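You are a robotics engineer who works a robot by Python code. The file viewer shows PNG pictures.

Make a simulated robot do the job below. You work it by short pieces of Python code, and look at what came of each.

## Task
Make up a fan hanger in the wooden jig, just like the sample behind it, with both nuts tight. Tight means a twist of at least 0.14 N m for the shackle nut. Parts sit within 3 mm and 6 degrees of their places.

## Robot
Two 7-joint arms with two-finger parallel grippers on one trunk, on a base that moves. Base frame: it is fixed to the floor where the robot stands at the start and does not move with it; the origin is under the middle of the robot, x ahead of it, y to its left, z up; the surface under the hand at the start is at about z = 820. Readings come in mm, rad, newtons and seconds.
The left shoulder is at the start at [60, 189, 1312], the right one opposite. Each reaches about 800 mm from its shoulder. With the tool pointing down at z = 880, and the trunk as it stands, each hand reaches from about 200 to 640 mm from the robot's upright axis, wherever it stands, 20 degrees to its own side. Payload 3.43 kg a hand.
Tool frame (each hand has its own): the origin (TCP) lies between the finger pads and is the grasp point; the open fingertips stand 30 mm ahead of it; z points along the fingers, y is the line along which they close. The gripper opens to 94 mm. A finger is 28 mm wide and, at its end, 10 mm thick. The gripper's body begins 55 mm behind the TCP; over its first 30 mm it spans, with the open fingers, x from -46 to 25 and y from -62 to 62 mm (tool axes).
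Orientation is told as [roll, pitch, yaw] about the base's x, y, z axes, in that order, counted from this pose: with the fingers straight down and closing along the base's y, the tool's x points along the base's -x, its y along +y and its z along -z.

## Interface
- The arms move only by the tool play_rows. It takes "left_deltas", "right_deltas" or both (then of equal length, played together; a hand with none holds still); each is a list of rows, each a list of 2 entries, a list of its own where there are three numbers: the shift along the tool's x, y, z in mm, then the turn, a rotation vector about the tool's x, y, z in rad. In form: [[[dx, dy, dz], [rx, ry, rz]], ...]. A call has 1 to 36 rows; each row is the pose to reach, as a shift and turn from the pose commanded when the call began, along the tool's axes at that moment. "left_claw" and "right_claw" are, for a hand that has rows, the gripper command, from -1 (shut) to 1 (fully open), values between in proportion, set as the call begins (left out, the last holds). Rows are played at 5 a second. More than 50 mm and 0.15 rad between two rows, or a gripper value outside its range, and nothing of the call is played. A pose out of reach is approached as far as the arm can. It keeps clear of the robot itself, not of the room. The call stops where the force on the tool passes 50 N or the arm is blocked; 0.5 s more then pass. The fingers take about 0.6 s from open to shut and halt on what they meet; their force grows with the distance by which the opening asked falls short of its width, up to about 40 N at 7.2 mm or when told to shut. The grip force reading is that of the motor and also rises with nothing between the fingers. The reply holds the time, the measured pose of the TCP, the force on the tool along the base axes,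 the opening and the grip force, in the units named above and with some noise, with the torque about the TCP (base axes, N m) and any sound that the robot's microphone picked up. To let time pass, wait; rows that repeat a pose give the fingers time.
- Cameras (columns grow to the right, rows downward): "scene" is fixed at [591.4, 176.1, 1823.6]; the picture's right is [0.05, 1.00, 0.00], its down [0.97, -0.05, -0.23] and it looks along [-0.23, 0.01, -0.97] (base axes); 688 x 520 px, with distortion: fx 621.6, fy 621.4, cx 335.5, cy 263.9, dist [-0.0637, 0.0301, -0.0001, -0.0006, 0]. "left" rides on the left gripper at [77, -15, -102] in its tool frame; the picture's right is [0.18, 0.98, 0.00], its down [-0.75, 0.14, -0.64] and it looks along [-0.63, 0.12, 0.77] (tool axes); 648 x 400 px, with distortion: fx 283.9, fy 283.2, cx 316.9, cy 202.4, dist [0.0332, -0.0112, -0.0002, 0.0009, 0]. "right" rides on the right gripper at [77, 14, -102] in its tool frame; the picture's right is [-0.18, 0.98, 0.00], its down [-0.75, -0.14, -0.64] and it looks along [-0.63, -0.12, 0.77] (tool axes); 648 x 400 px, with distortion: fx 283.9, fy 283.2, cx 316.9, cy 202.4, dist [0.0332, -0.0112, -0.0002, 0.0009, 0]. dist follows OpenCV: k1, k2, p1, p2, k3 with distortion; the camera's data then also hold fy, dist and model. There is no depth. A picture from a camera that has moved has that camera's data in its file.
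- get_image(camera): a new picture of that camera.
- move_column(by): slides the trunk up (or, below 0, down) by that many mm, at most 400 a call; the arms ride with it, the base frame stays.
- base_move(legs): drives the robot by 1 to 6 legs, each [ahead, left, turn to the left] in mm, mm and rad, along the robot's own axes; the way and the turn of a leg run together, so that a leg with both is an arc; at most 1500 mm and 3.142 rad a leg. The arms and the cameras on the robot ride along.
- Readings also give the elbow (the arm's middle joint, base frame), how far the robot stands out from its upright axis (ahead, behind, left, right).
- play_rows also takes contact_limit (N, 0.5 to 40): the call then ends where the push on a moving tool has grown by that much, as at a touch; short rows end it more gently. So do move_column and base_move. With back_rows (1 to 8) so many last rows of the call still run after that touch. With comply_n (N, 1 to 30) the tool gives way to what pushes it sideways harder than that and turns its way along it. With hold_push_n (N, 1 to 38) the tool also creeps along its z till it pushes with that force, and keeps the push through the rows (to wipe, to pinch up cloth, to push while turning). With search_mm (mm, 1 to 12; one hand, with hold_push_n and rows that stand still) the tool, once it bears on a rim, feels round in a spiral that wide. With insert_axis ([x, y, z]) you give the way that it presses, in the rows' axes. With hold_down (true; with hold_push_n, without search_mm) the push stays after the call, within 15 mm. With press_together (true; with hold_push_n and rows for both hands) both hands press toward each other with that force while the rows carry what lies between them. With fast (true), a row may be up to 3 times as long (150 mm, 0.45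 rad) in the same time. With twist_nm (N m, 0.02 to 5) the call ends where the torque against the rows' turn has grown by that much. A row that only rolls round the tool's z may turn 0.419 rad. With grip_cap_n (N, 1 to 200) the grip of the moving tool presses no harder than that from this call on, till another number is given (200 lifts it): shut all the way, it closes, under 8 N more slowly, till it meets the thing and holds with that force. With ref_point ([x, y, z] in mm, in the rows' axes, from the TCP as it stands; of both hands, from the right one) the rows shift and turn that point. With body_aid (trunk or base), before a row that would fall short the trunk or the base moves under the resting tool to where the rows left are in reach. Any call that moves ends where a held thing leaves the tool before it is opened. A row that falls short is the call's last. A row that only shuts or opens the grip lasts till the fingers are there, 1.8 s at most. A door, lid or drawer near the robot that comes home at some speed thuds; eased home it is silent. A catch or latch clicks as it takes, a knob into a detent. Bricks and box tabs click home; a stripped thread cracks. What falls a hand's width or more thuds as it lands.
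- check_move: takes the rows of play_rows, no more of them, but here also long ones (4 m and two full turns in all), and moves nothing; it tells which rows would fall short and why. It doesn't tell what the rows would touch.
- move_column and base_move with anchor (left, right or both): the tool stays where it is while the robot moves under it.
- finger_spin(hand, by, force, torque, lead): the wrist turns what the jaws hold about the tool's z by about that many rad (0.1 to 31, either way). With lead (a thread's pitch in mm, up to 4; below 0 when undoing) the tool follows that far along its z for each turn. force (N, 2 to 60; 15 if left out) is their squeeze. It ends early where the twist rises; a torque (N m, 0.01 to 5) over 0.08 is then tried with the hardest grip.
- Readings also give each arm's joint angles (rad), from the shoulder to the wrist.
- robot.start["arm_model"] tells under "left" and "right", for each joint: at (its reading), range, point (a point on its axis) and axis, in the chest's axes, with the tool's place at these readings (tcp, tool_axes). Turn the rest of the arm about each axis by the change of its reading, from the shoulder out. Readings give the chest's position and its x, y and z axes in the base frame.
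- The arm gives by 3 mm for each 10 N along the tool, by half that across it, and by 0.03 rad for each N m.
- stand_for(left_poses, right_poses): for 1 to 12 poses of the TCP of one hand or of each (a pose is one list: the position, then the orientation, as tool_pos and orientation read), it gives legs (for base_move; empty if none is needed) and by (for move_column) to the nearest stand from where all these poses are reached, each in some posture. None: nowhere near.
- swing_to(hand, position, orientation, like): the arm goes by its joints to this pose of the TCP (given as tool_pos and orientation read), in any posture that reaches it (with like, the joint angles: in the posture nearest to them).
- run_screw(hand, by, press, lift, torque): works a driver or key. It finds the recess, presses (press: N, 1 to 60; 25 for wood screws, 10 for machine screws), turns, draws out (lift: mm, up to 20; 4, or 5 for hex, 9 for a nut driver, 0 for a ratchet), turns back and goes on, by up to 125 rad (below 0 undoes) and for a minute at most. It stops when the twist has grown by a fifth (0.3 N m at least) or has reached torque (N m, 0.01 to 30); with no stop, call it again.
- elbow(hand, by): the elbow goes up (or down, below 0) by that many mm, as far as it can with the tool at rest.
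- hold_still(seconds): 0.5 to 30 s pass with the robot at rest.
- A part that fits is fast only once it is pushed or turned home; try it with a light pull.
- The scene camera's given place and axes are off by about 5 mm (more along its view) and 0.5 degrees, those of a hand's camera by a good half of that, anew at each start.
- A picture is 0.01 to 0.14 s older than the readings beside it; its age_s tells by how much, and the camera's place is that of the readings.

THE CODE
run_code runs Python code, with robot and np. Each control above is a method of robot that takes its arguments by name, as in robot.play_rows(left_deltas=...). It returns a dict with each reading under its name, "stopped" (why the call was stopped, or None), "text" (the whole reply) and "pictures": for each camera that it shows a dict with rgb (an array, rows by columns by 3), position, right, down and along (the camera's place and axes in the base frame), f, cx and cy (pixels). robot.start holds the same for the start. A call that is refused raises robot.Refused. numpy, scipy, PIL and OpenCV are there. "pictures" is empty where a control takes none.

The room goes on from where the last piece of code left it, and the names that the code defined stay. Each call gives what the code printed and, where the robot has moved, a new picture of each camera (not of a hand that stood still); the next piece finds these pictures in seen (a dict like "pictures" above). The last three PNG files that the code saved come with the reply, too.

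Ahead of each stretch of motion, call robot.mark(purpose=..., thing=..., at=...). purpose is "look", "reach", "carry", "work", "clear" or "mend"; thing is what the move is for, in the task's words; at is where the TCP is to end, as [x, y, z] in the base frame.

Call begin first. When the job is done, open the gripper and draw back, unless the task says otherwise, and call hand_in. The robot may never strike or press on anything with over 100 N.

Request:
begin()

```text
The code runs in /workdir/runs/start0.
time_s: 0.0
left_tool_pos: [341.1, 474.6, 1116.6]
left_orientation: [-0.001, 0.002, 0.001]
left_ft_force: [-0.4, 0.4, 0.5]
left_ft_torque: [0.0, 0.03, 0.02]
left_finger_gap: 94.0
left_grip_force: 0.1
left_joint angles: [0.794, 0.511, 0.344, 1.7, 0.0, 0.586, -0.792]
left_elbow: [213.0, 346.5, 1529.7]
right_tool_pos: [347.6, 42.6, 1188.8]
right_orientation: [-0.003, 0.002, 0.0]
right_ft_force: [-0.1, 0.0, 0.0]
right_ft_torque: [-0.03, 0.03, 0.0]
right_finger_gap: 94.0
right_grip_force: 0.1
right_joint angles: [-0.674, 0.33, 0.237, 1.874, 0.0, 0.7, 0.674]
right_elbow: [190.5, -85.8, 1575.7]
trunk travel left (down, up): [-884.0, 106.0]
robot x, y, heading: [4.4, 0.5, 0.005]
stands out: [403.0, 230.0, 537.0, 279.0]
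chest position: [2.5, 2.0, 1312.7]
chest axes: [[1.0, 0.0, -0.0012], [0.0, 1.0, -0.0015], [0.0012, 0.0015, 1.0]]
at 0 s; pictures: scene, right, left
```

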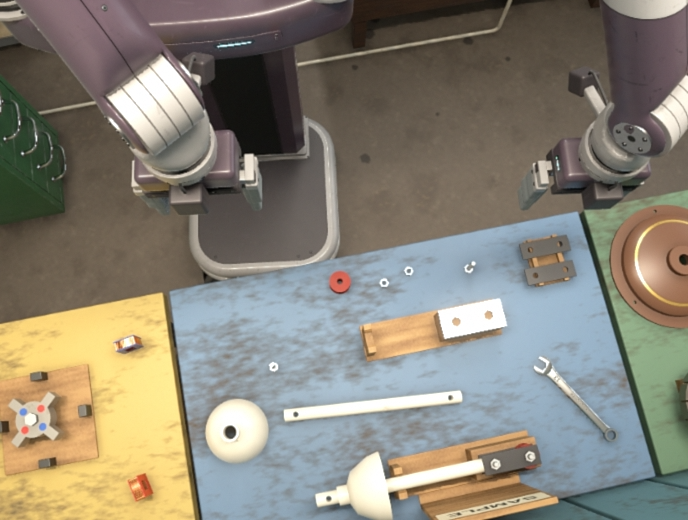

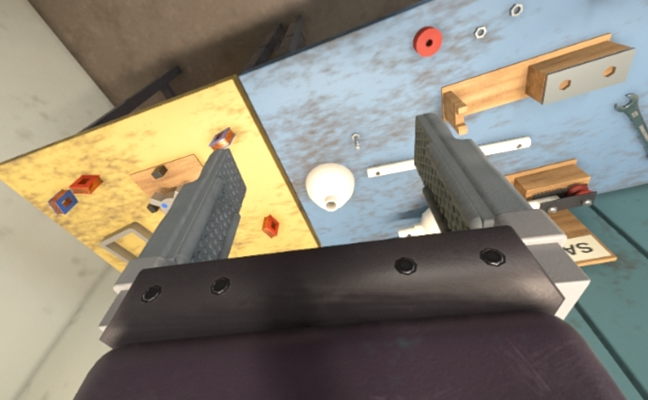

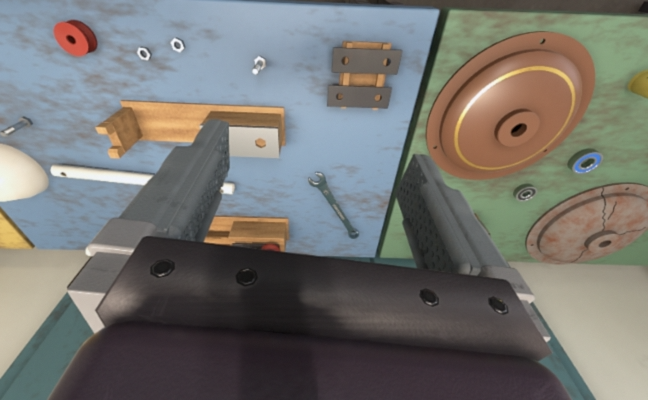

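```python
import cv2, os, pickle
from PIL import Image
S=robot.start
print(S.keys())
for k,p in S['pictures'].items():
    print(k,{a:(b if a!='rgb' else b.shape) for a,b in p.items()})
print(S['arm_model'])
def crop(p,box,s,name):
    im=p['rgb'] if isinstance(p,dict) else p
    x0,y0,x1,y1=box
    c=cv2.resize(np.ascontiguousarray(im[y0:y1,x0:x1]),None,fx=s,fy=s,interpolation=cv2.INTER_CUBIC)
    Image.fromarray(c.astype(np.uint8)).save(name)
sc=S['pictures']['scene']
crop(sc,(300,410,580,520),5,'a.png')
crop(sc,(310,220,600,380),5,'b.png')
crop(sc,(190,340,480,480),5,'c.png')
print(os.listdir('.'))
```

```text
dict_keys(['stopped', 'text', 'time_s', 'left_tool_pos', 'left_orientation', 'left_ft_force', 'left_ft_torque', 'left_finger_gap', 'left_grip_force', 'left_joint angles', 'left_elbow', 'right_tool_pos', 'right_orientation', 'right_ft_force', 'right_ft_torque', 'right_finger_gap', 'right_grip_force', 'right_joint angles', 'right_elbow', 'trunk travel left (down, up)', 'robot x, y, heading', 'stands out', 'chest position', 'chest axes', 'pictures', 'arm_model'])
scene {'position': array([ 591.4,  176.1, 1823.6]), 'right': array([0.0512, 0.9987, 0.    ]), 'down': array([ 0.9727, -0.0498, -0.2266]), 'along': array([-0.2263,  0.0116, -0.974 ]), 'f': 621.6, 'cx': 335.5, 'cy': 263.9, 'fy': 621.4, 'dist': array([-0.0637,  0.0301, -0.0001, -0.0006,  0.    ]), 'model': 'radial', 'age_s': 0.097, 'rgb': (520, 688, 3)}
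right {'position': array([ 271.2,   56.4, 1288.5]), 'right': array([ 1.844e-01,  9.828e-01, -7.000e-04]), 'down': array([ 0.754 , -0.141 ,  0.6417]), 'along': array([ 0.6306, -0.1188, -0.767 ]), 'f': 283.9, 'cx': 316.9, 'cy': 202.4, 'fy': 283.2, 'dist': array([ 0.0332, -0.0112, -0.0002,  0.0009,  0.    ]), 'model': 'radial', 'age_s': 0.11, 'rgb': (400, 648, 3)}
left {'position': array([ 264.9,  459.8, 1219.8]), 'right': array([-1.836e-01,  9.830e-01,  3.000e-04]), 'down': array([0.7547, 0.1409, 0.6407]), 'along': array([ 0.6298,  0.1179, -0.7677]), 'f': 283.9, 'cx': 316.9, 'cy': 202.4, 'fy': 283.2, 'dist': array([ 0.0332, -0.0112, -0.0002,  0.0009,  0.    ]), 'model': 'radial', 'age_s': 0.108, 'rgb': (400, 648, 3)}
{'left': {'at': [0.79343, 0.51138, 0.34366, 1.69978, -0.00052, 0.58661, -0.79308], 'range': [[-2.25147, 2.25147], [-0.31416, 2.70526], [-0.45379, 1.65806], [0.03491, 2.56563], [-2.86234, 2.86234], [-2.00713, 0.95993], [-3.00197, 3.00197]], 'point': [[58.6, 187.0, -99.2], [58.4, 186.8, 0.8], [112.8, 242.0, 139.4], [212.7, 343.5, 217.7], [266.6, 398.3, 164.9], [338.2, 471.2, 12.0], [338.3, 471.3, -58.0]], 'axis': [[-0.0012, -0.0015, 1.0], [-0.7128, 0.7014, 0.0002], [-0.7128, 0.7014, 0.0002], [-0.7128, 0.7014, 0.0002], [-0.3894, -0.396, 0.8316], [-0.7125, 0.7017, 0.0005], [-0.0012, -0.002, 1.0]], 'slides': [False, False, False, False, False, False, False], 'tcp': [338.5, 471.6, -193.0], 'tool_axes': [[-1.0, 0.0001, -0.0012], [0.0001, 1.0, 0.002], [0.0012, 0.002, -1.0]]}, 'right': {'at': [-0.67457, 0.33022, 0.23719, 1.87483, 0.00035, 0.69918, 0.67405], 'range': [[-2.25147, 2.25147], [-0.31416, 2.70526], [-0.45379, 1.65806], [0.03491, 2.56563], [-2.86234, 2.86234], [-2.00713, 0.95993], [-3.00197, 3.00197]], 'point': [[58.6, -190.7, -99.8], [58.4, -190.8, 0.2], [98.5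, -158.9, 150.5], [187.8, -87.5, 265.9], [252.1, -36.1, 222.2], [344.8, 38.1, 81.7], [344.9, 38.2, 11.7]], 'axis': [[0.0012, 0.0015, -1.0], [-0.6245, 0.781, 0.0004], [-0.6245, 0.781, 0.0004], [-0.6245, 0.781, 0.0004], [0.5037, 0.4032, -0.764], [-0.6243, 0.7812, 0.0007], [0.0013, 0.002, -1.0]], 'slides': [False, False, False, False, False, False, False], 'tcp': [345.0, 38.5, -123.3], 'tool_axes': [[-1.0, -0.0001, -0.0013], [-0.0001, 1.0, 0.002], [0.0013, 0.002, -1.0]]}}
['now.json', '.link', '.new', 'a.png', '.mark', 'c.png', '.shown', 'printed.txt', 'pics', 'b.png']
at 0 s; pictures: a.png, b.png, c.png
```

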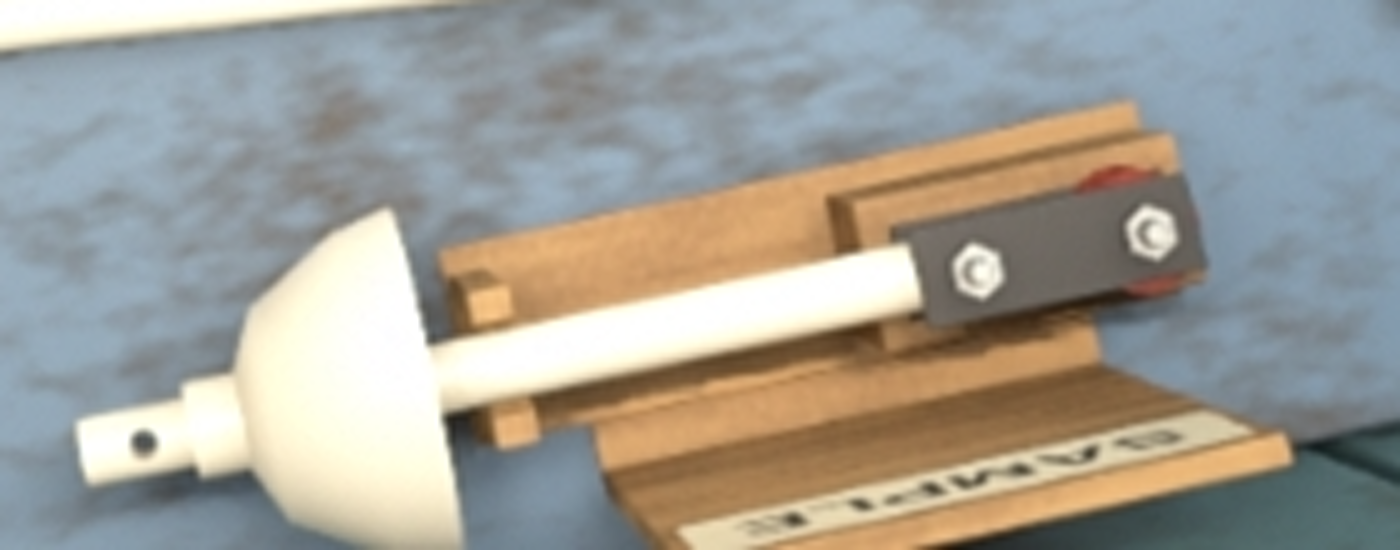

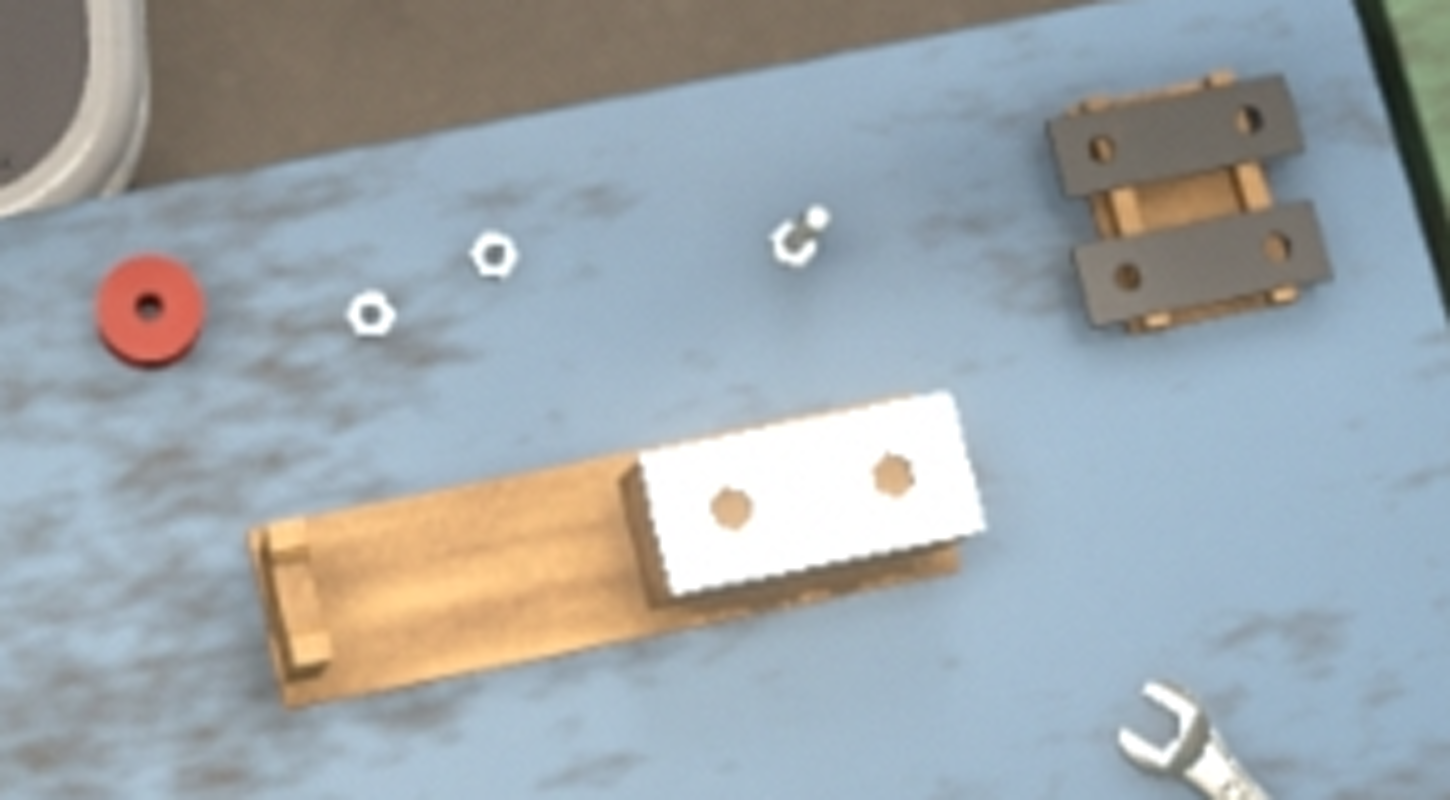

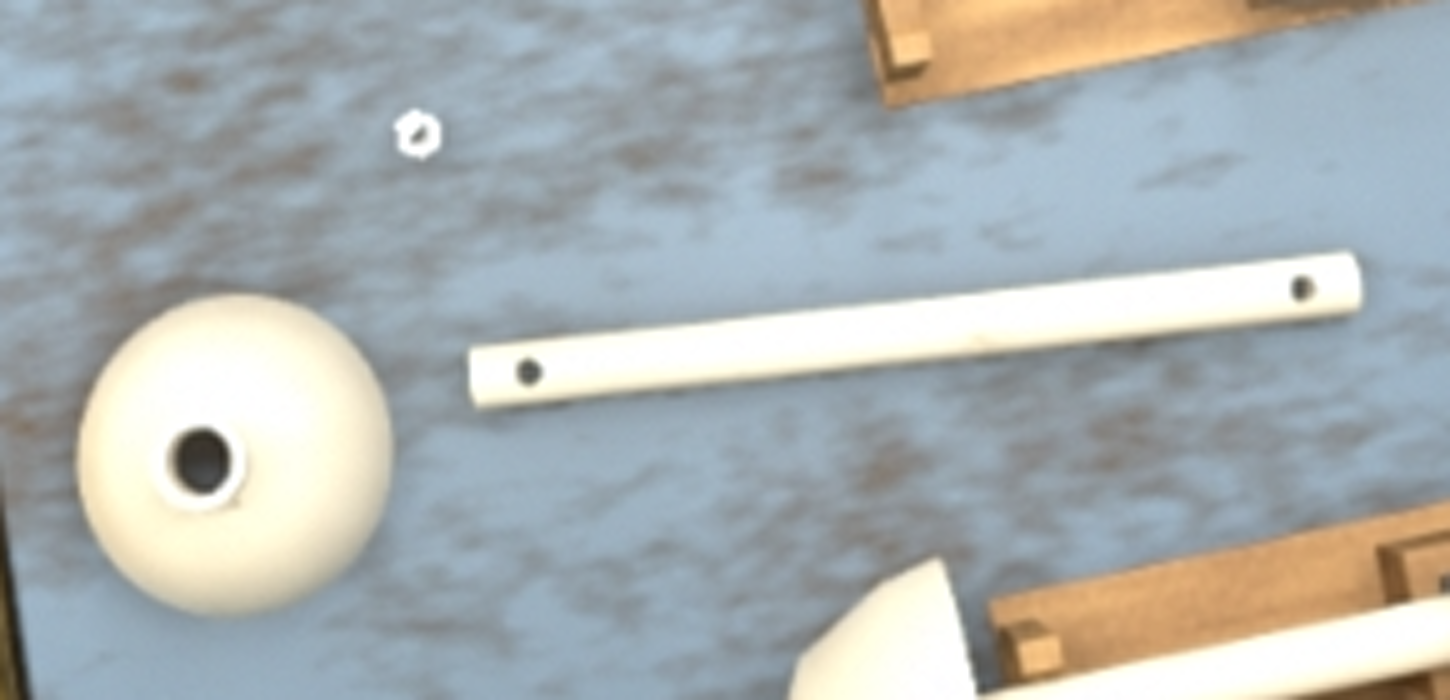

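```python
r0=S['pictures']['right'];l0=S['pictures']['left']
crop(r0,(400,0,648,270),5,'a.png')
crop(l0,(30,0,430,270),4,'b.png')
crop(r0,(280,110,460,250),7,'c.png')
```

```text
at 0 s; pictures: a.png, b.png, c.png
```

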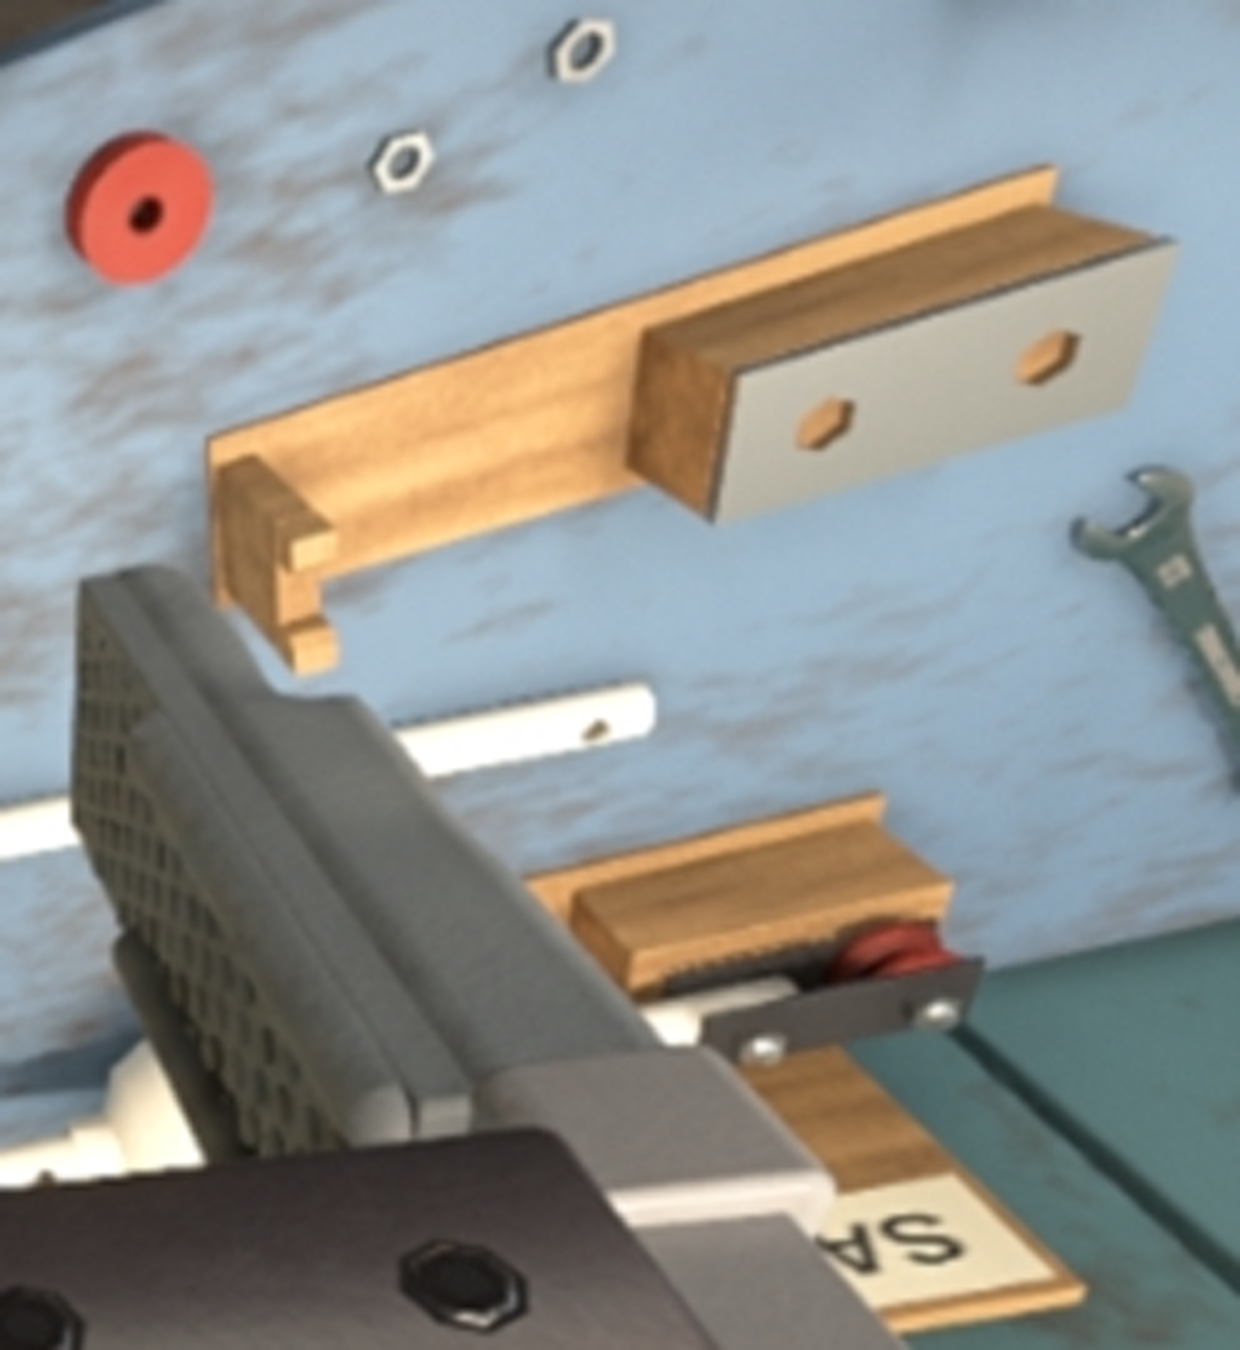

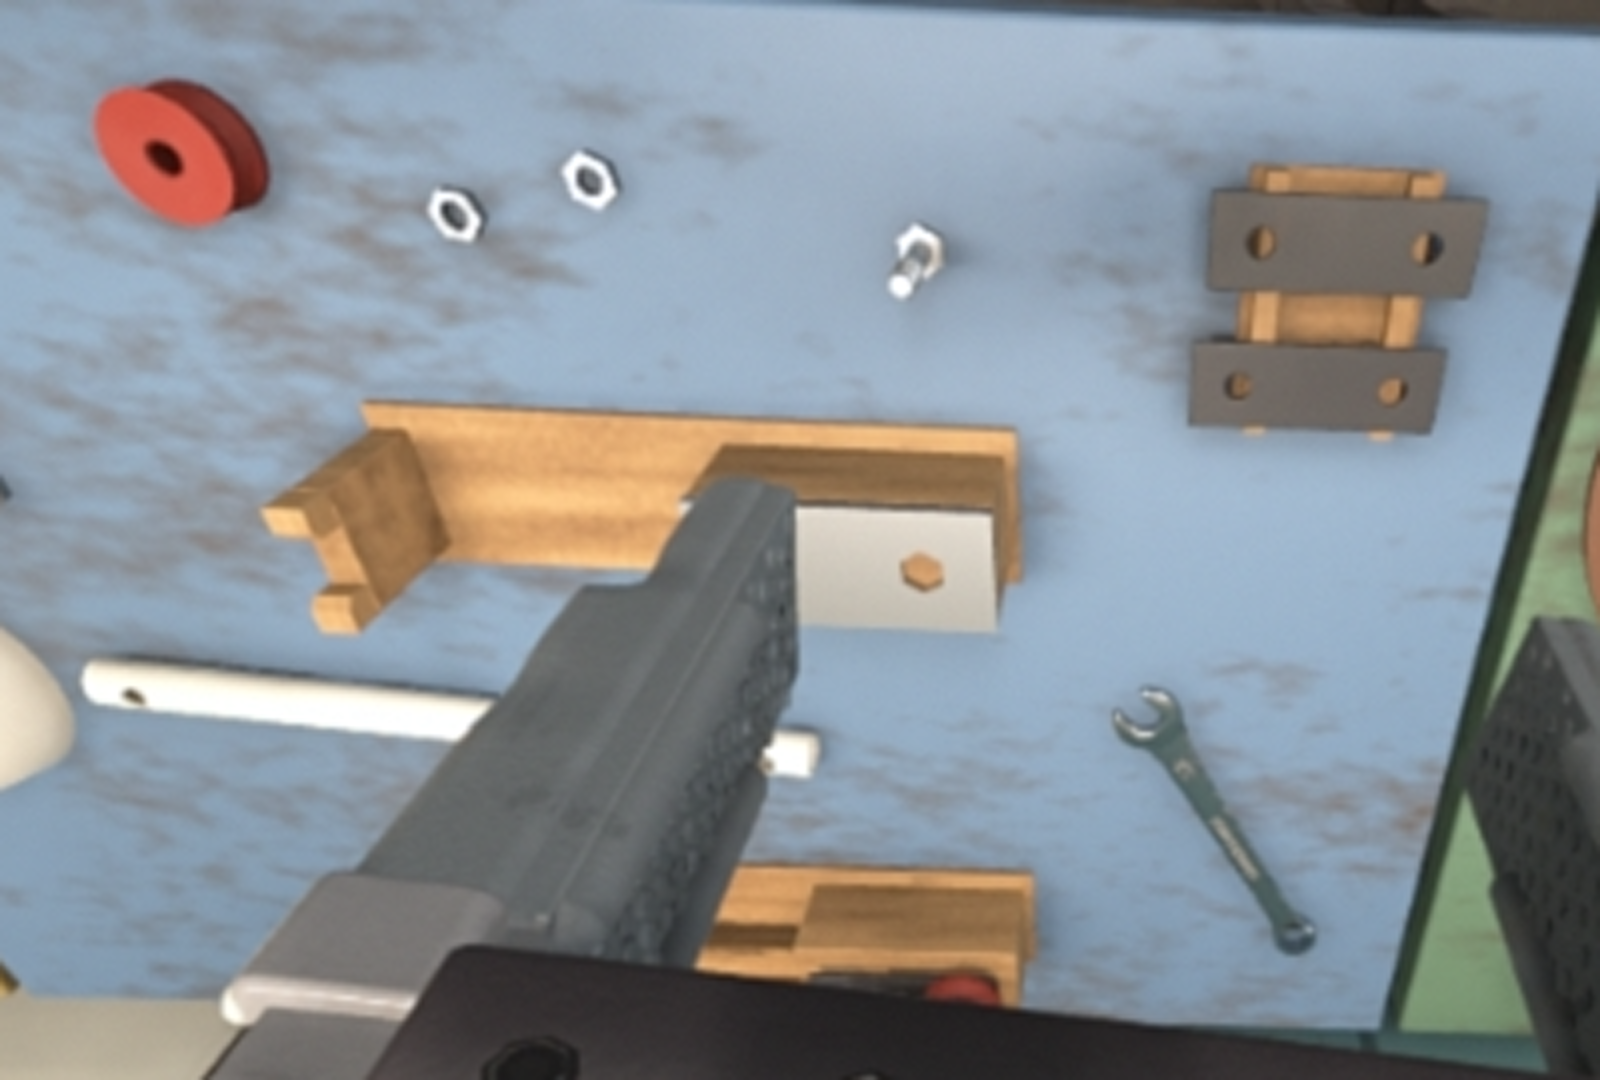

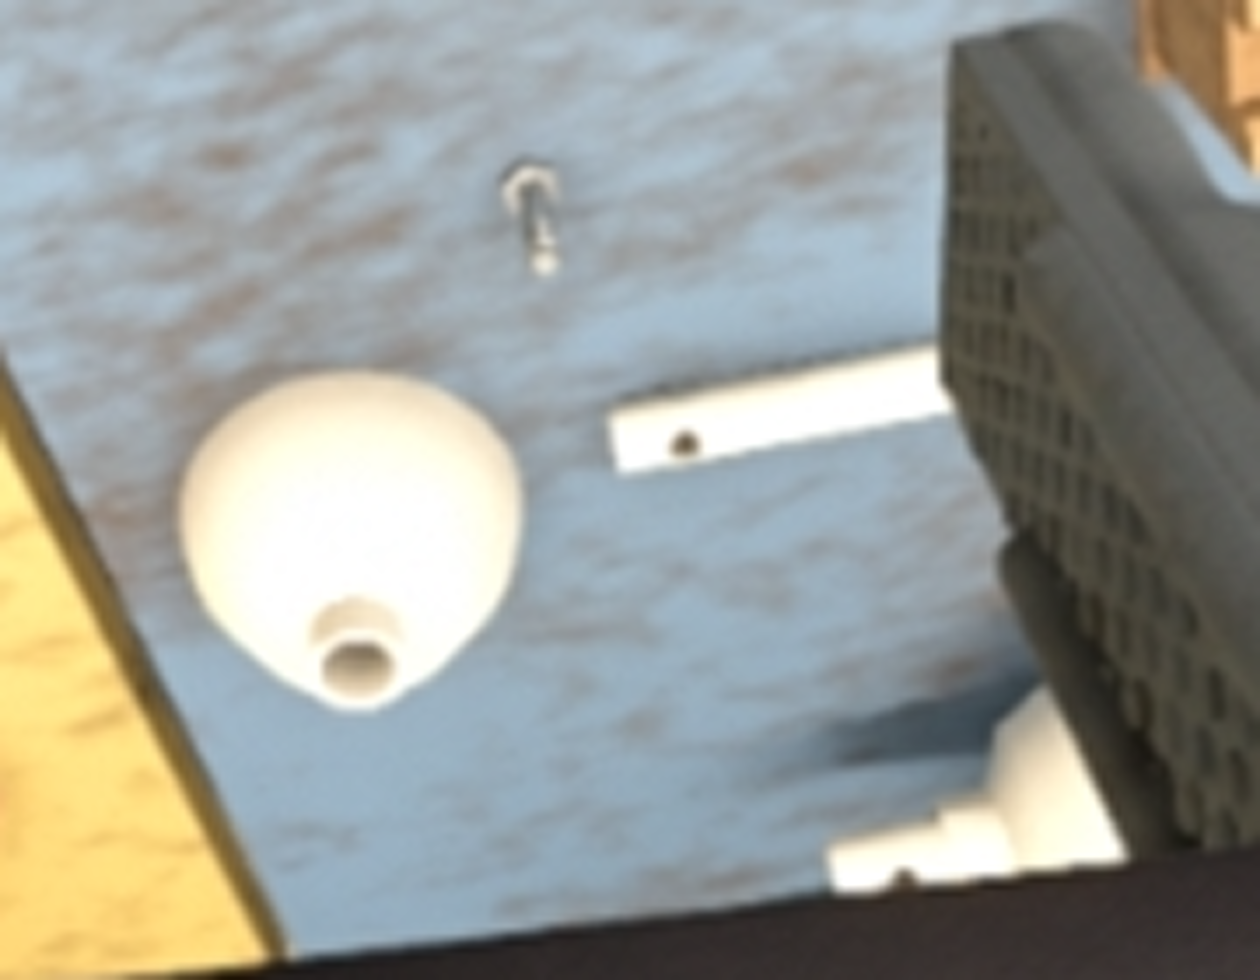

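```python
from scipy.spatial.transform import Rotation as Rot
from scipy.optimize import least_squares
np.set_printoptions(precision=3,suppress=True,linewidth=160)
def Kof(p): return np.array([[p['f'],0,p['cx']],[0,p.get('fy',p['f']),p['cy']],[0,0,1.]])
def Rof(p):
    M=np.array([p['right'],p['down'],p['along']],float).T
    u,_,vt=np.linalg.svd(M); return u@vt
def ray(p,uv):
    n=cv2.undistortPointsIter(np.array([[uv]],float),Kof(p),np.array(p['dist'],float),None,None,(3,50,1e-9))[0,0]
    d=Rof(p)@np.array([n[0],n[1],1.]); return np.array(p['position'],float),d/np.linalg.norm(d)
def proj(p,X):
    X=np.atleast_2d(np.array(X,float)); c=(X-p['position'])@Rof(p)
    x=c[:,0]/c[:,2];y=c[:,1]/c[:,2];k1,k2,p1,p2,k3=p['dist'];r2=x*x+y*y
    f=1+k1*r2+k2*r2*r2
    xd=x*f+2*p1*x*y+p2*(r2+2*x*x); yd=y*f+p1*(r2+2*y*y)+2*p2*x*y
    return np.stack([xd*p['f']+p['cx'],yd*p['fy']+p['cy']],1)
def onz(p,uv,z):
    o,d=ray(p,uv); return o+d*(z-o[2])/d[2]
def tri(obs):
    A=np.zeros((3,3));b=np.zeros(3)
    for p,uv in obs:
        o,d=ray(p,uv);M=np.eye(3)-np.outer(d,d);A+=M;b+=M@o
    X=np.linalg.solve(A,b)
    return X,[np.round(proj(p,X)[0]-uv,1).tolist() for p,uv in obs]
def avg(cam,n=6):
    ps=[robot.get_image(camera=cam) for _ in range(n)]
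    ps=[q['pictures'][cam] for q in ps]
    p=dict(ps[-1]); p['rgb']=np.clip(np.mean([q['rgb'].astype(float) for q in ps],0)+.5,0,255).astype(np.uint8)
    for k in ('position','right','down','along'): p[k]=np.mean([q[k] for q in ps],0)
    return p
g=robot.get_image(camera='scene'); print(g.keys(), g['text'])
sc0=avg('scene');l0=avg('left');r0=avg('right')
print(l0['position'],r0['position'])
def uc(box,s,x,y): return ((x+.5)/s-.5+box[0],(y+.5)/s-.5+box[1])
Sb=lambda x,y:(sc0,uc((310,220),5,x,y)); Sc=lambda x,y:(sc0,uc((190,340),5,x,y)); Sa=lambda x,y:(sc0,uc((300,410),5,x,y))
Ra=lambda x,y:(r0,uc((400,0),5,x,y)); Lb=lambda x,y:(l0,uc((30,0),4,x,y)); Rc=lambda x,y:(r0,uc((280,110),7,x,y))
P={'reel':[Sb(149,306),Ra(146,213),Lb(164,157)],
'nut1':[Sb(371,313),Ra(403,163),Lb(455,215)],
'nut2':[Sb(494,254),Ra(584,50),Lb(590,181)],
'pockB':[Sb(893,474),Ra(1049,357),Lb(922,571)],
'pockA':[Sb(731,508),Ra(826,423)],
'bolt2tip':[Sb(818,216),Lb(901,286)],
'bolt1tip':[Sc(412,125),Rc(545,263)],
'rodhL':[Sc(529,371),Rc(685,444),Lb(134,695)],
'rodhR':[Sc(1302,288),Ra(596,731)],
'blkNR':[Sb(948,392),Ra(1177,243),Lb(993,514)],
'blkFR':[Sb(985,528),Ra(1123,408),Lb(997,630)],
'blkNL':[Sb(640,457),Ra(737,377)],
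'blkFL':[Sb(673,595),Ra(716,522)],
'baseNL':[Sb(249,531),Ra(207,439),Lb(362,403)],
'postN':[Sb(288,536),Ra(312,550),Lb(286,520)],
'postF':[Sb(311,648),Ra(315,656),Lb(337,620)],
'snutA':[Sa(978,270),Ra(762,1048)],
'snutB':[Sa(1152,233),Ra(937,1012)],
'p1h1':[Sb(1101,148),Lb(1262,242)],'p1h2':[Sb(1249,120),Lb(1428,248)],
'p2h1':[Sb(1127,276),Lb(1239,385)],'p2h2':[Sb(1278,247),Lb(1393,391)],
'srodh':[Sa(144,442),Rc(905,882)],
'canopy':[Sc(201,461),Rc(358,668)],
}
for k,v in P.items(): print(k,*tri(v))
```

```text
dict_keys(['stopped', 'text', 'taken', 'pictures']) taken
[ 264.9  459.8 1219.8] [ 271.2   56.4 1288.5]
reel [386.975 192.222 837.192] [[-0.4, -2.2], [-1.0, 2.4], [2.4, 0.9]]
nut1 [390.928 265.176 824.675] [[-0.3, -1.9], [-1.3, 2.2], [1.8, 0.7]]
nut2 [373.031 307.258 824.551] [[-0.3, -2.0], [-1.7, 2.6], [1.6, 0.7]]
pockB [459.897 419.82  873.045] [[0.1, -1.9], [-2.6, 2.1], [1.1, 0.5]]
pockA [468.341 370.824 869.06 ] [[1.2, -1.2], [-2.2, 1.4]]
bolt2tip [375.64  406.528 858.195] [[-0.9, -0.5], [1.0, 1.1]]
bolt1tip [520.795  80.679 851.748] [[-0.3, 0.1], [0.3, -0.1]]
rodhL [594.551 112.465 836.237] [[-0.8, -1.6], [-0.4, 1.1], [2.1, 0.3]]
rodhR [583.265 357.826 833.858] [[1.1, -0.9], [-1.4, 0.7]]
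blkNR [435.471 440.601 871.769] [[0.4, -1.5], [-2.6, 1.8], [0.6, 0.3]]
blkFR [478.534 446.761 872.149] [[0.0, -1.6], [-2.3, 1.7], [1.0, 0.4]]
blkNL [450.89  344.06  867.424] [[1.1, -1.1], [-2.0, 1.3]]
blkFL [493.948 351.108 867.009] [[1.4, -1.3], [-2.3, 1.3]]
baseNL [460.029 220.611 821.231] [[-0.6, -2.0], [-0.8, 2.1], [2.1, 0.3]]
postN [470.753 229.217 888.044] [[-0.7, -2.1], [-1.0, 1.9], [2.5, 0.6]]
postF [505.219 234.588 887.887] [[-0.3, -1.8], [-1.1, 1.8], [2.0, 0.1]]
snutA [680.951 401.461 902.947] [[0.9, -0.7], [-1.1, 0.4]]
snutB [673.423 452.887 903.565] [[1.1, -1.0], [-1.5, 0.6]]
p1h1 [350.691 512.699 825.212] [[-0.3, -0.1], [0.3, 0.3]]
p1h2 [343.199 565.232 823.105] [[-0.1, -0.0], [0.1, 0.1]]
p2h1 [394.969 515.735 826.56 ] [[-0.2, -0.0], [0.2, 0.2]]
p2h2 [387.688 568.228 825.525] [[-0.1, -0.0], [0.1, 0.1]]
srodh [716.739 160.004 892.103] [[0.3, -0.1], [-0.2, 0.1]]
canopy [618.239  18.109 879.752] [[-0.4, 0.1], [0.3, -0.1]]
at 0 s; pictures: none, as the robot has not moved
```

```python
crop(l0,(60,100,300,320),5,'a.png')
crop(l0,(370,130,570,330),5,'b.png')
def ortho(p,z,x0,x1,y0,y1,res):
    xs=np.arange(x0,x1,res);ys=np.arange(y0,y1,res)
    X,Y=np.meshgrid(xs,ys,indexing='ij')
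    W=np.stack([X.ravel(),Y.ravel(),np.full(X.size,z)],1)
    c=(W-p['position'])@Rof(p)
    uv=proj(p,W); bad=(c[:,2]<1)|(np.hypot(c[:,0],c[:,1])>1.5*c[:,2]); uv[bad]=-100
    uv=uv.reshape(X.shape+(2,)).astype(np.float32)
    return cv2.remap(p['rgb'],uv[...,0],uv[...,1],cv2.INTER_CUBIC)
Image.fromarray(np.vstack([ortho(p,820,290,780,-100,680,.7)[:,:] for p in (sc0,l0)])).save('c.png')
print(robot.stand_for(left_poses=[[376,406,870,0,0,0],[520,80,870,0,0,0],[350,540,855,0,0,1.72],[590,260,852,0,0,1.65],[387,192,855,0,0,0],[465,395,940,0,0,1.72]]))
print(robot.stand_for(right_poses=[[618,18,895,0,0,0]]))
```

```text
{'stopped': None, 'text': 'legs: [[150.0, -75.0, 0.0]]\nby: -100.0', 'legs': [[150.0, -75.0, 0.0]], 'by': -100.0, 'pictures': {}}
{'stopped': None, 'text': 'legs: [[150.0, 0.0, 0.0]]\nby: -100.0', 'legs': [[150.0, 0.0, 0.0]], 'by': -100.0, 'pictures': {}}
at 0 s; pictures: scene, a.png, b.png, c.png
```

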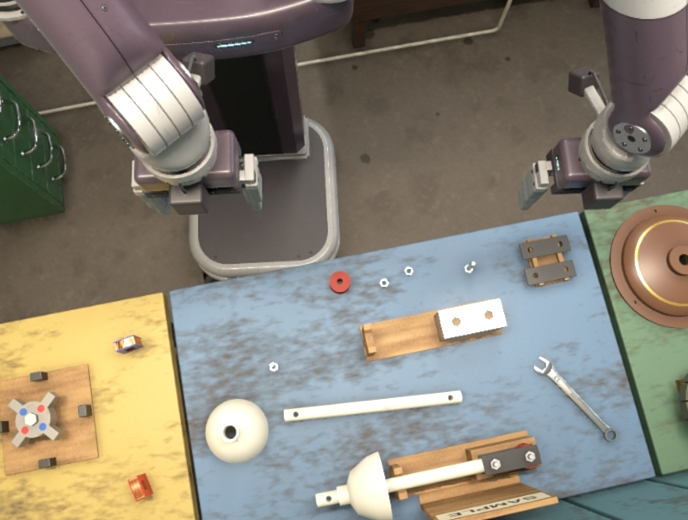

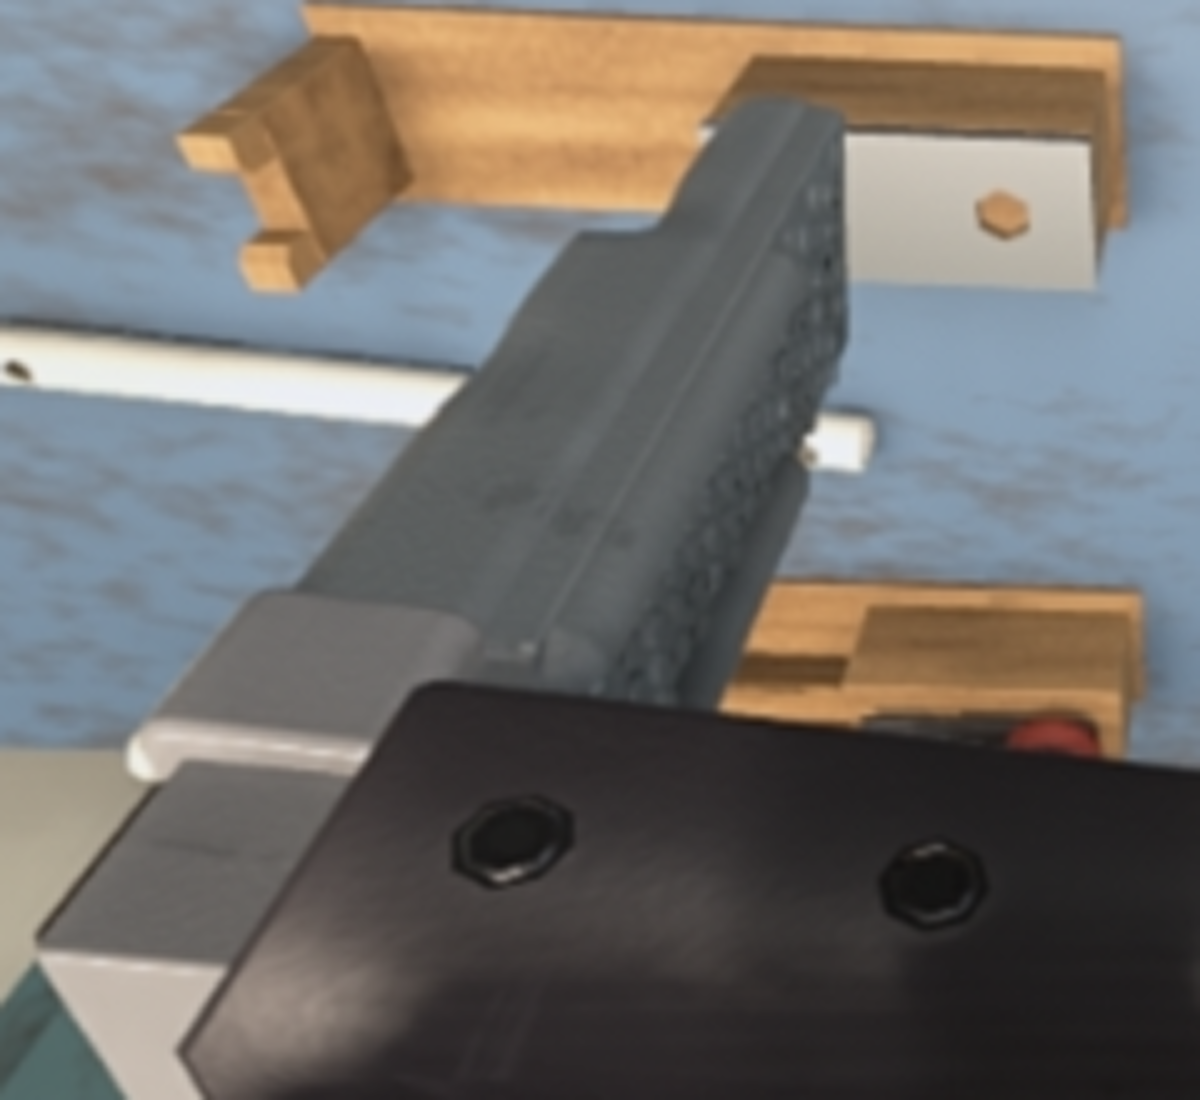

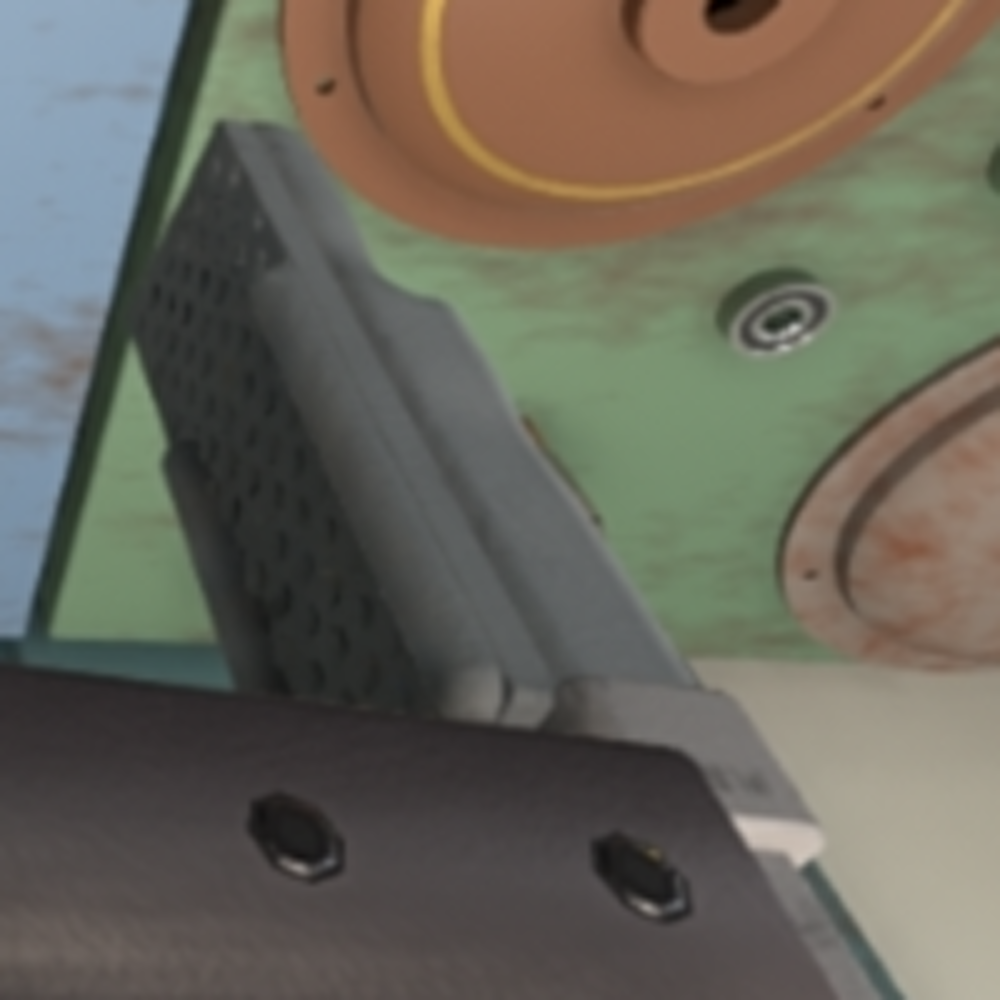

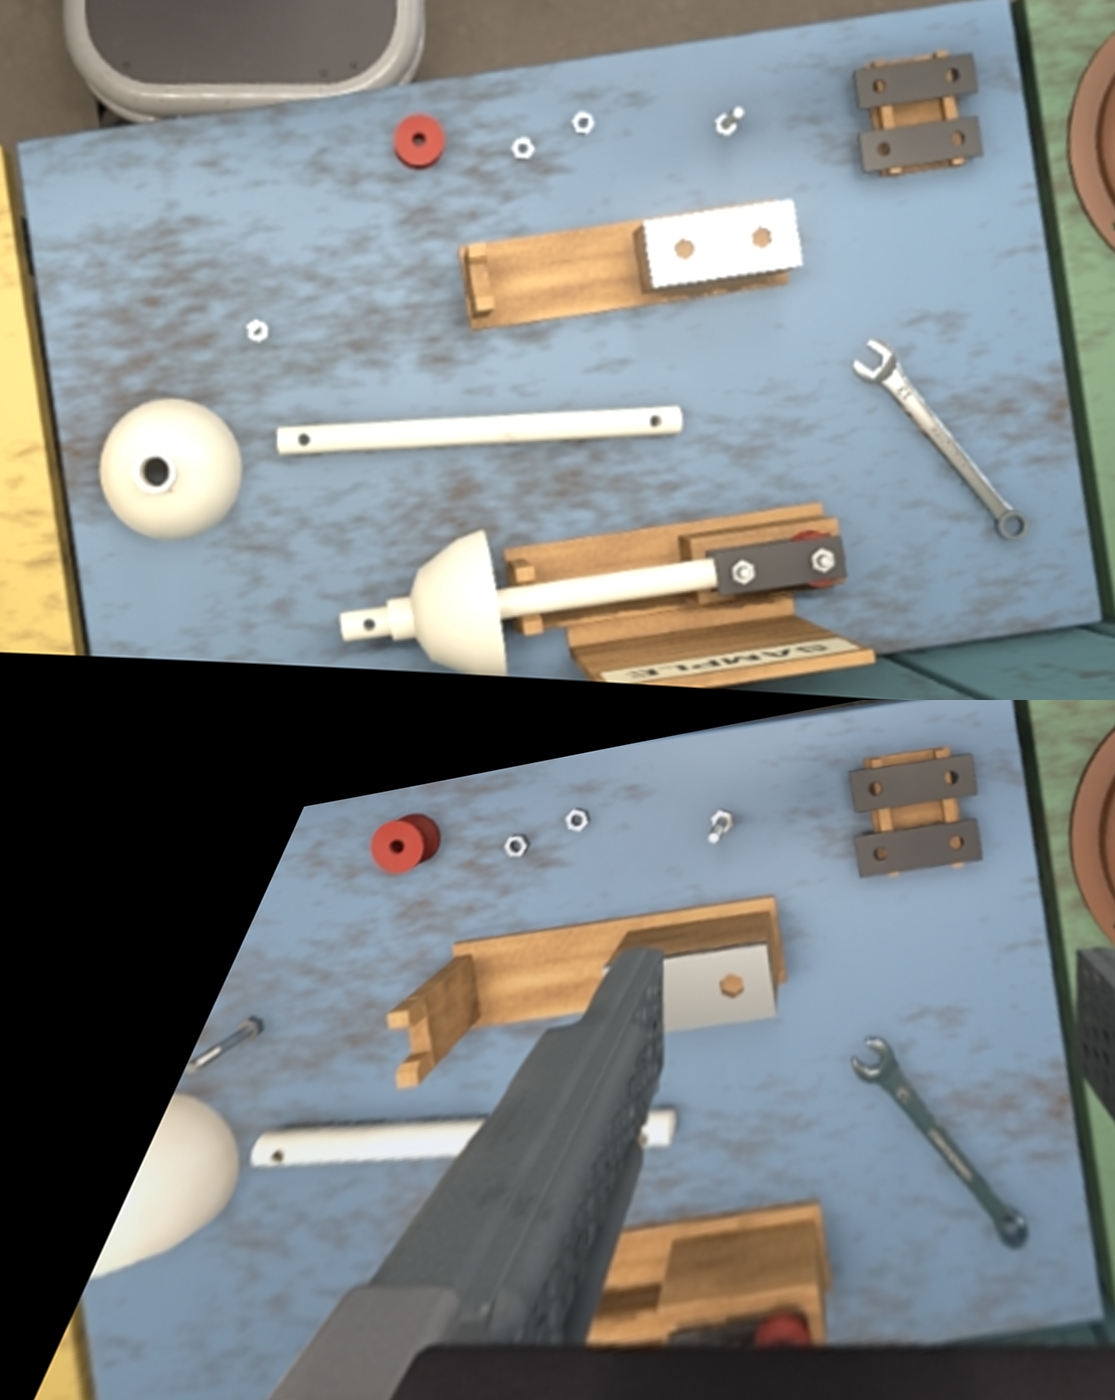

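```python
R0=np.diag([-1.,1,-1])
def Rt(o): return Rot.from_euler('xyz',o).as_matrix()@R0
def eul(R): return Rot.from_matrix(R@R0).as_euler('xyz')
def Ry(yaw,tilt=0): return Rt([0,0,yaw])@Rot.from_rotvec([0,tilt,0]).as_matrix()
nom={}
for h,p in (('left',l0),('right',r0)):
    R=Rt(S[h+'_orientation']);t=np.array(S[h+'_tool_pos'])
    print(h,S[h+'_orientation'],R.T@(p['position']-t)); print((R.T@Rof(p)).T)
    q=dict(p);q['position']=np.array([77,-15 if h=='left' else 14,-102.]);M=R.T@Rof(p);q['right'],q['down'],q['along']=M.T;nom[h]=q
def onplane(p,uv,n,d0):
    o,d=ray(p,uv);n=np.array(n,float);return o+d*(d0-o@n)/(d@n)
for uv,y in ((uc((60,100),5,843,114),-47),(uc((60,100),5,848,340),-47),(uc((370,130),5,219,122),47),(uc((370,130),5,125,290),47)):
    print(onplane(nom['left'],uv,[0,1,0],y),onz(nom['left'],uv,30))
for uv,y in ((uc((280,110),7,953,42),47),(uc((280,110),7,938,380),47)):
    print(onplane(nom['right'],uv,[0,1,0],y),onz(nom['right'],uv,30))
cmd={h:[np.array(S[h+'_tool_pos'],float),Rt(S[h+'_orientation'])] for h in('left','right')}
def rowof(h,p,R):
    p0,Rc_=cmd[h]; return [(Rc_.T@(np.array(p,float)-p0)).tolist(),Rot.from_matrix(Rc_.T@R).as_rotvec().tolist()]
def chk(h,poses):
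    return robot.check_move(**{h+'_deltas':[rowof(h,p,R) for p,R in poses]})['text']
for nm,p,y in (('b2',[376,406,875],0),('b1',[520,80,875],0),('pl',[350,540,852],1.72),('pl-',[350,540,852],-1.42),('rod',[590,240,852],1.62),('rod-',[590,240,852],-1.52),('reel',[387,192,855],0),('jig',[465,395,900],1.72),('jig-',[465,395,900],-1.42)):
    print(nm,chk('left',[(np.array(p)+[0,0,80],Ry(y)),(p,Ry(y))]))
print(chk('right',[([618,18,980],Ry(0)),([618,18,895],Ry(0))]))
```

```text
left [-0.001, 0.002, 0.001] [  76.421  -14.827 -103.033]
[[ 0.183  0.983 -0.001]
 [-0.754  0.139 -0.642]
 [-0.631  0.118  0.766]]
right [-0.003, 0.002, 0.0] [ 76.599  13.501 -99.588]
[[-0.184  0.983 -0.003]
 [-0.753 -0.143 -0.643]
 [-0.632 -0.117  0.766]]
[  9.816 -47.     31.549] [ 10.595 -46.629  30.   ]
[-17.346 -47.     31.942] [-15.978 -46.536  30.   ]
[12.826 47.    25.193] [10.401 49.343 30.   ]
[-11.734  47.     28.816] [-12.537  47.561  30.   ]
[19.187 47.    17.014] [12.879 50.601 30.   ]
[-5.955 47.    17.29 ] [-14.793  50.516  30.   ]
b2 every row is in reach
b1 left hand would fall short: row 1, 2 (row 1: the arm would meet the other arm; short by 13.0 mm and 0.0 rad; the last pose is in reach with the trunk moved by -200.0 mm; with body_aid the robot looks for a place from which the rows are in reach)
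pl every row is in reach
pl- every row is in reach
rod every row is in reach
rod- every row is in reach
reel every row is in reach
jig every row is in reach
jig- every row is in reach
right hand would fall short: row 1, 2 (row 1: joint 6 at its end (1 is at the shoulder); short by 40.0 mm and 0.0 rad; no clear posture reaches the last pose from here; it does with the base 100.0 mm ahead and 0.0 to the left; with body_aid the robot looks for a place from which the rows are in reach)
at 0 s; pictures: scene
```

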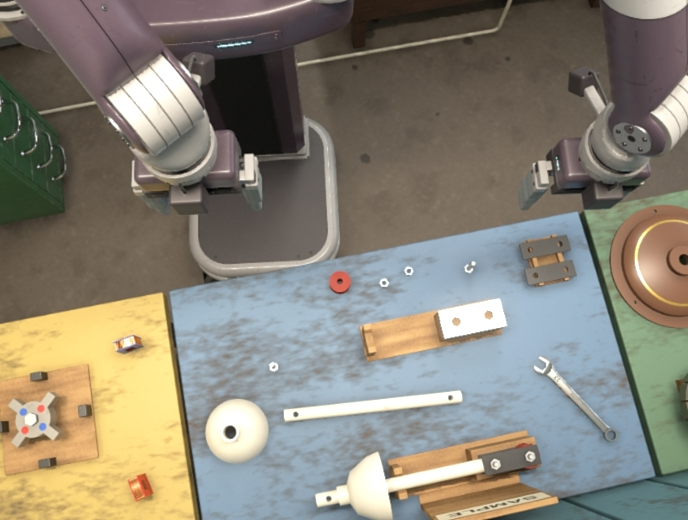

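```python
from scipy.spatial.transform import Slerp
LOG=[S]; last=S
mount={h:[nom[h]['position'].copy(),Rof(nom[h])] for h in nom}
def tool_from_cam(p,h):
    R=Rof(p)@mount[h][1].T; return np.array(p['position'])-R@mount[h][0],R
def now(h):
    return tool_from_cam(robot.get_image(camera=h)['pictures'][h],h)
def claw(g): return float(np.clip(g/47-1,-1,1))
def curve(pts,rad):
    pts=[np.array(p,float) for p in pts]; out=[pts[0]]
    for i in range(1,len(pts)-1):
        a,b,c=pts[i-1:i+2];la=np.linalg.norm(a-b);lc=np.linalg.norm(c-b)
        r_=rad[i-1] if isinstance(rad,(list,tuple)) else rad
        ra=min(r_,la*(.5 if i>1 else 1));rc=min(r_,lc*(.5 if i<len(pts)-2 else 1))
        A=b+(a-b)/la*ra;C=b+(c-b)/lc*rc
        for t in np.linspace(0,1,15): out.append((1-t)**2*A+2*t*(1-t)*b+t*t*C)
    out.append(pts[-1]); out=np.array(out)
    s=np.r_[0,np.cumsum(np.linalg.norm(np.diff(out,axis=0),axis=1)+1e-9)]
    return out,s
def prof(n):
    t=(np.arange(n)+.5)/n; v=np.minimum(1,np.minimum(t,1-t)/.25+.1); s=np.cumsum(v); return s/s[-1]
def plan(h,pts,R1=None,rad=40,v=42,w=.135,turn=(0,1),n=None,start=None):
    p0,Ra_=start if start is not None else now(h)
    if R1 is None: R1=Ra_
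    C,s=curve([p0]+list(pts),rad); rv=Rot.from_matrix(Ra_.T@R1).as_rotvec()
    for m in ([n] if n else range(1,80)):
        f=prof(m); Pp=np.stack([np.interp(f*s[-1],s,C[:,k]) for k in range(3)],1)
        g=np.clip((f-turn[0])/(turn[1]-turn[0]),0,1)
        dp=np.linalg.norm(np.diff(np.vstack([p0,Pp]),axis=0),axis=1).max(); dr=np.diff(np.r_[0,g]).max()*np.linalg.norm(rv)
        if dp<=v and dr<=w: break
    return [[(Ra_.T@(p-p0)).tolist(),(rv*gi).tolist()] for p,gi in zip(Pp,g)]
def rep(r,h):
    global last
    last=r;LOG.append(r); p,R=now(h)
    print('t',r['time_s'],'stopped:',r['stopped'],'| cam-pose',p,eul(R),'| read',r[h+'_tool_pos'],r[h+'_orientation'],'F',r[h+'_ft_force'],'T',r[h+'_ft_torque'],'gap',r[h+'_finger_gap'],'grip',r[h+'_grip_force'],'chest',r['chest position'])
    ex={k:v for k,v in r.items() if k not in S}
    if ex: print(ex)
    return r
def go(h,pts,R1=None,gap=None,rad=40,v=42,w=.135,turn=(0,1),n=None,**kw):
    rows=plan(h,pts,R1,rad,v,w,turn,n)
    a={h+'_deltas':rows}
    if gap is not None: a[h+'_claw']=claw(gap)
    return rep(robot.play_rows(**a,**kw),h)
V={'left':[l0],'right':[r0]}
def snap(h,n=5):
    p=avg(h,n);V[h].append(p);return p
robot.mark(purpose='reach',thing='bolt',at=[378,407,872])
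r=go('left',[[374,412,1010],[378,407,935]],Ry(0.0),gap=40,rad=60)
print(r['text'])
l1=snap('left'); crop(l1,(0,0,648,300),2.5,'a.png')
```

```text
t 2.3 stopped: None | cam-pose [377.768 407.799 935.091] [-0.001 -0.     0.002] | read [376.6, 406.8, 935.4] [0.001, 0.002, 0.0] F [-0.1, -0.4, -0.1] T [-0.01, -0.02, -0.02] gap 40.1 grip 0.0 chest [2.8, 1.9, 1312.7]
{"left joints allow a turn about the tool's z of": [2.269, -3.491]}
time_s: 2.3
left_tool_pos: [376.6, 406.8, 935.4]
left_orientation: [0.001, 0.002, 0.0]
left_ft_force: [-0.1, -0.4, -0.1]
left_ft_torque: [-0.01, -0.02, -0.02]
left_finger_gap: 40.1
left_grip_force: 0.0
left_joint angles: [0.602, 0.92, 0.501, 1.497, -0.01, 0.22, -0.592]
left_elbow: [297.1, 353.9, 1400.5]
right_tool_pos: [347.8, 42.9, 1189.0]
right_orientation: [-0.003, 0.002, 0.0]
right_ft_force: [0.0, 0.7, 0.0]
right_ft_torque: [-0.01, -0.01, -0.01]
right_finger_gap: 94.0
right_grip_force: 0.0
right_joint angles: [-0.675, 0.332, 0.236, 1.873, 0.0, 0.702, 0.675]
right_elbow: [190.5, -85.8, 1575.7]
left joints allow a turn about the tool's z of: [2.269, -3.491]
trunk travel left (down, up): [-884.0, 106.0]
robot x, y, heading: [4.4, 0.5, 0.005]
stands out: [428.0, 230.0, 458.0, 279.0]
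chest position: [2.8, 1.9, 1312.7]
chest axes: [[1.0, 0.0, -0.0015], [0.0, 1.0, -0.0015], [0.0015, 0.0015, 1.0]]
at 2 s; pictures: scene, left, a.png
```

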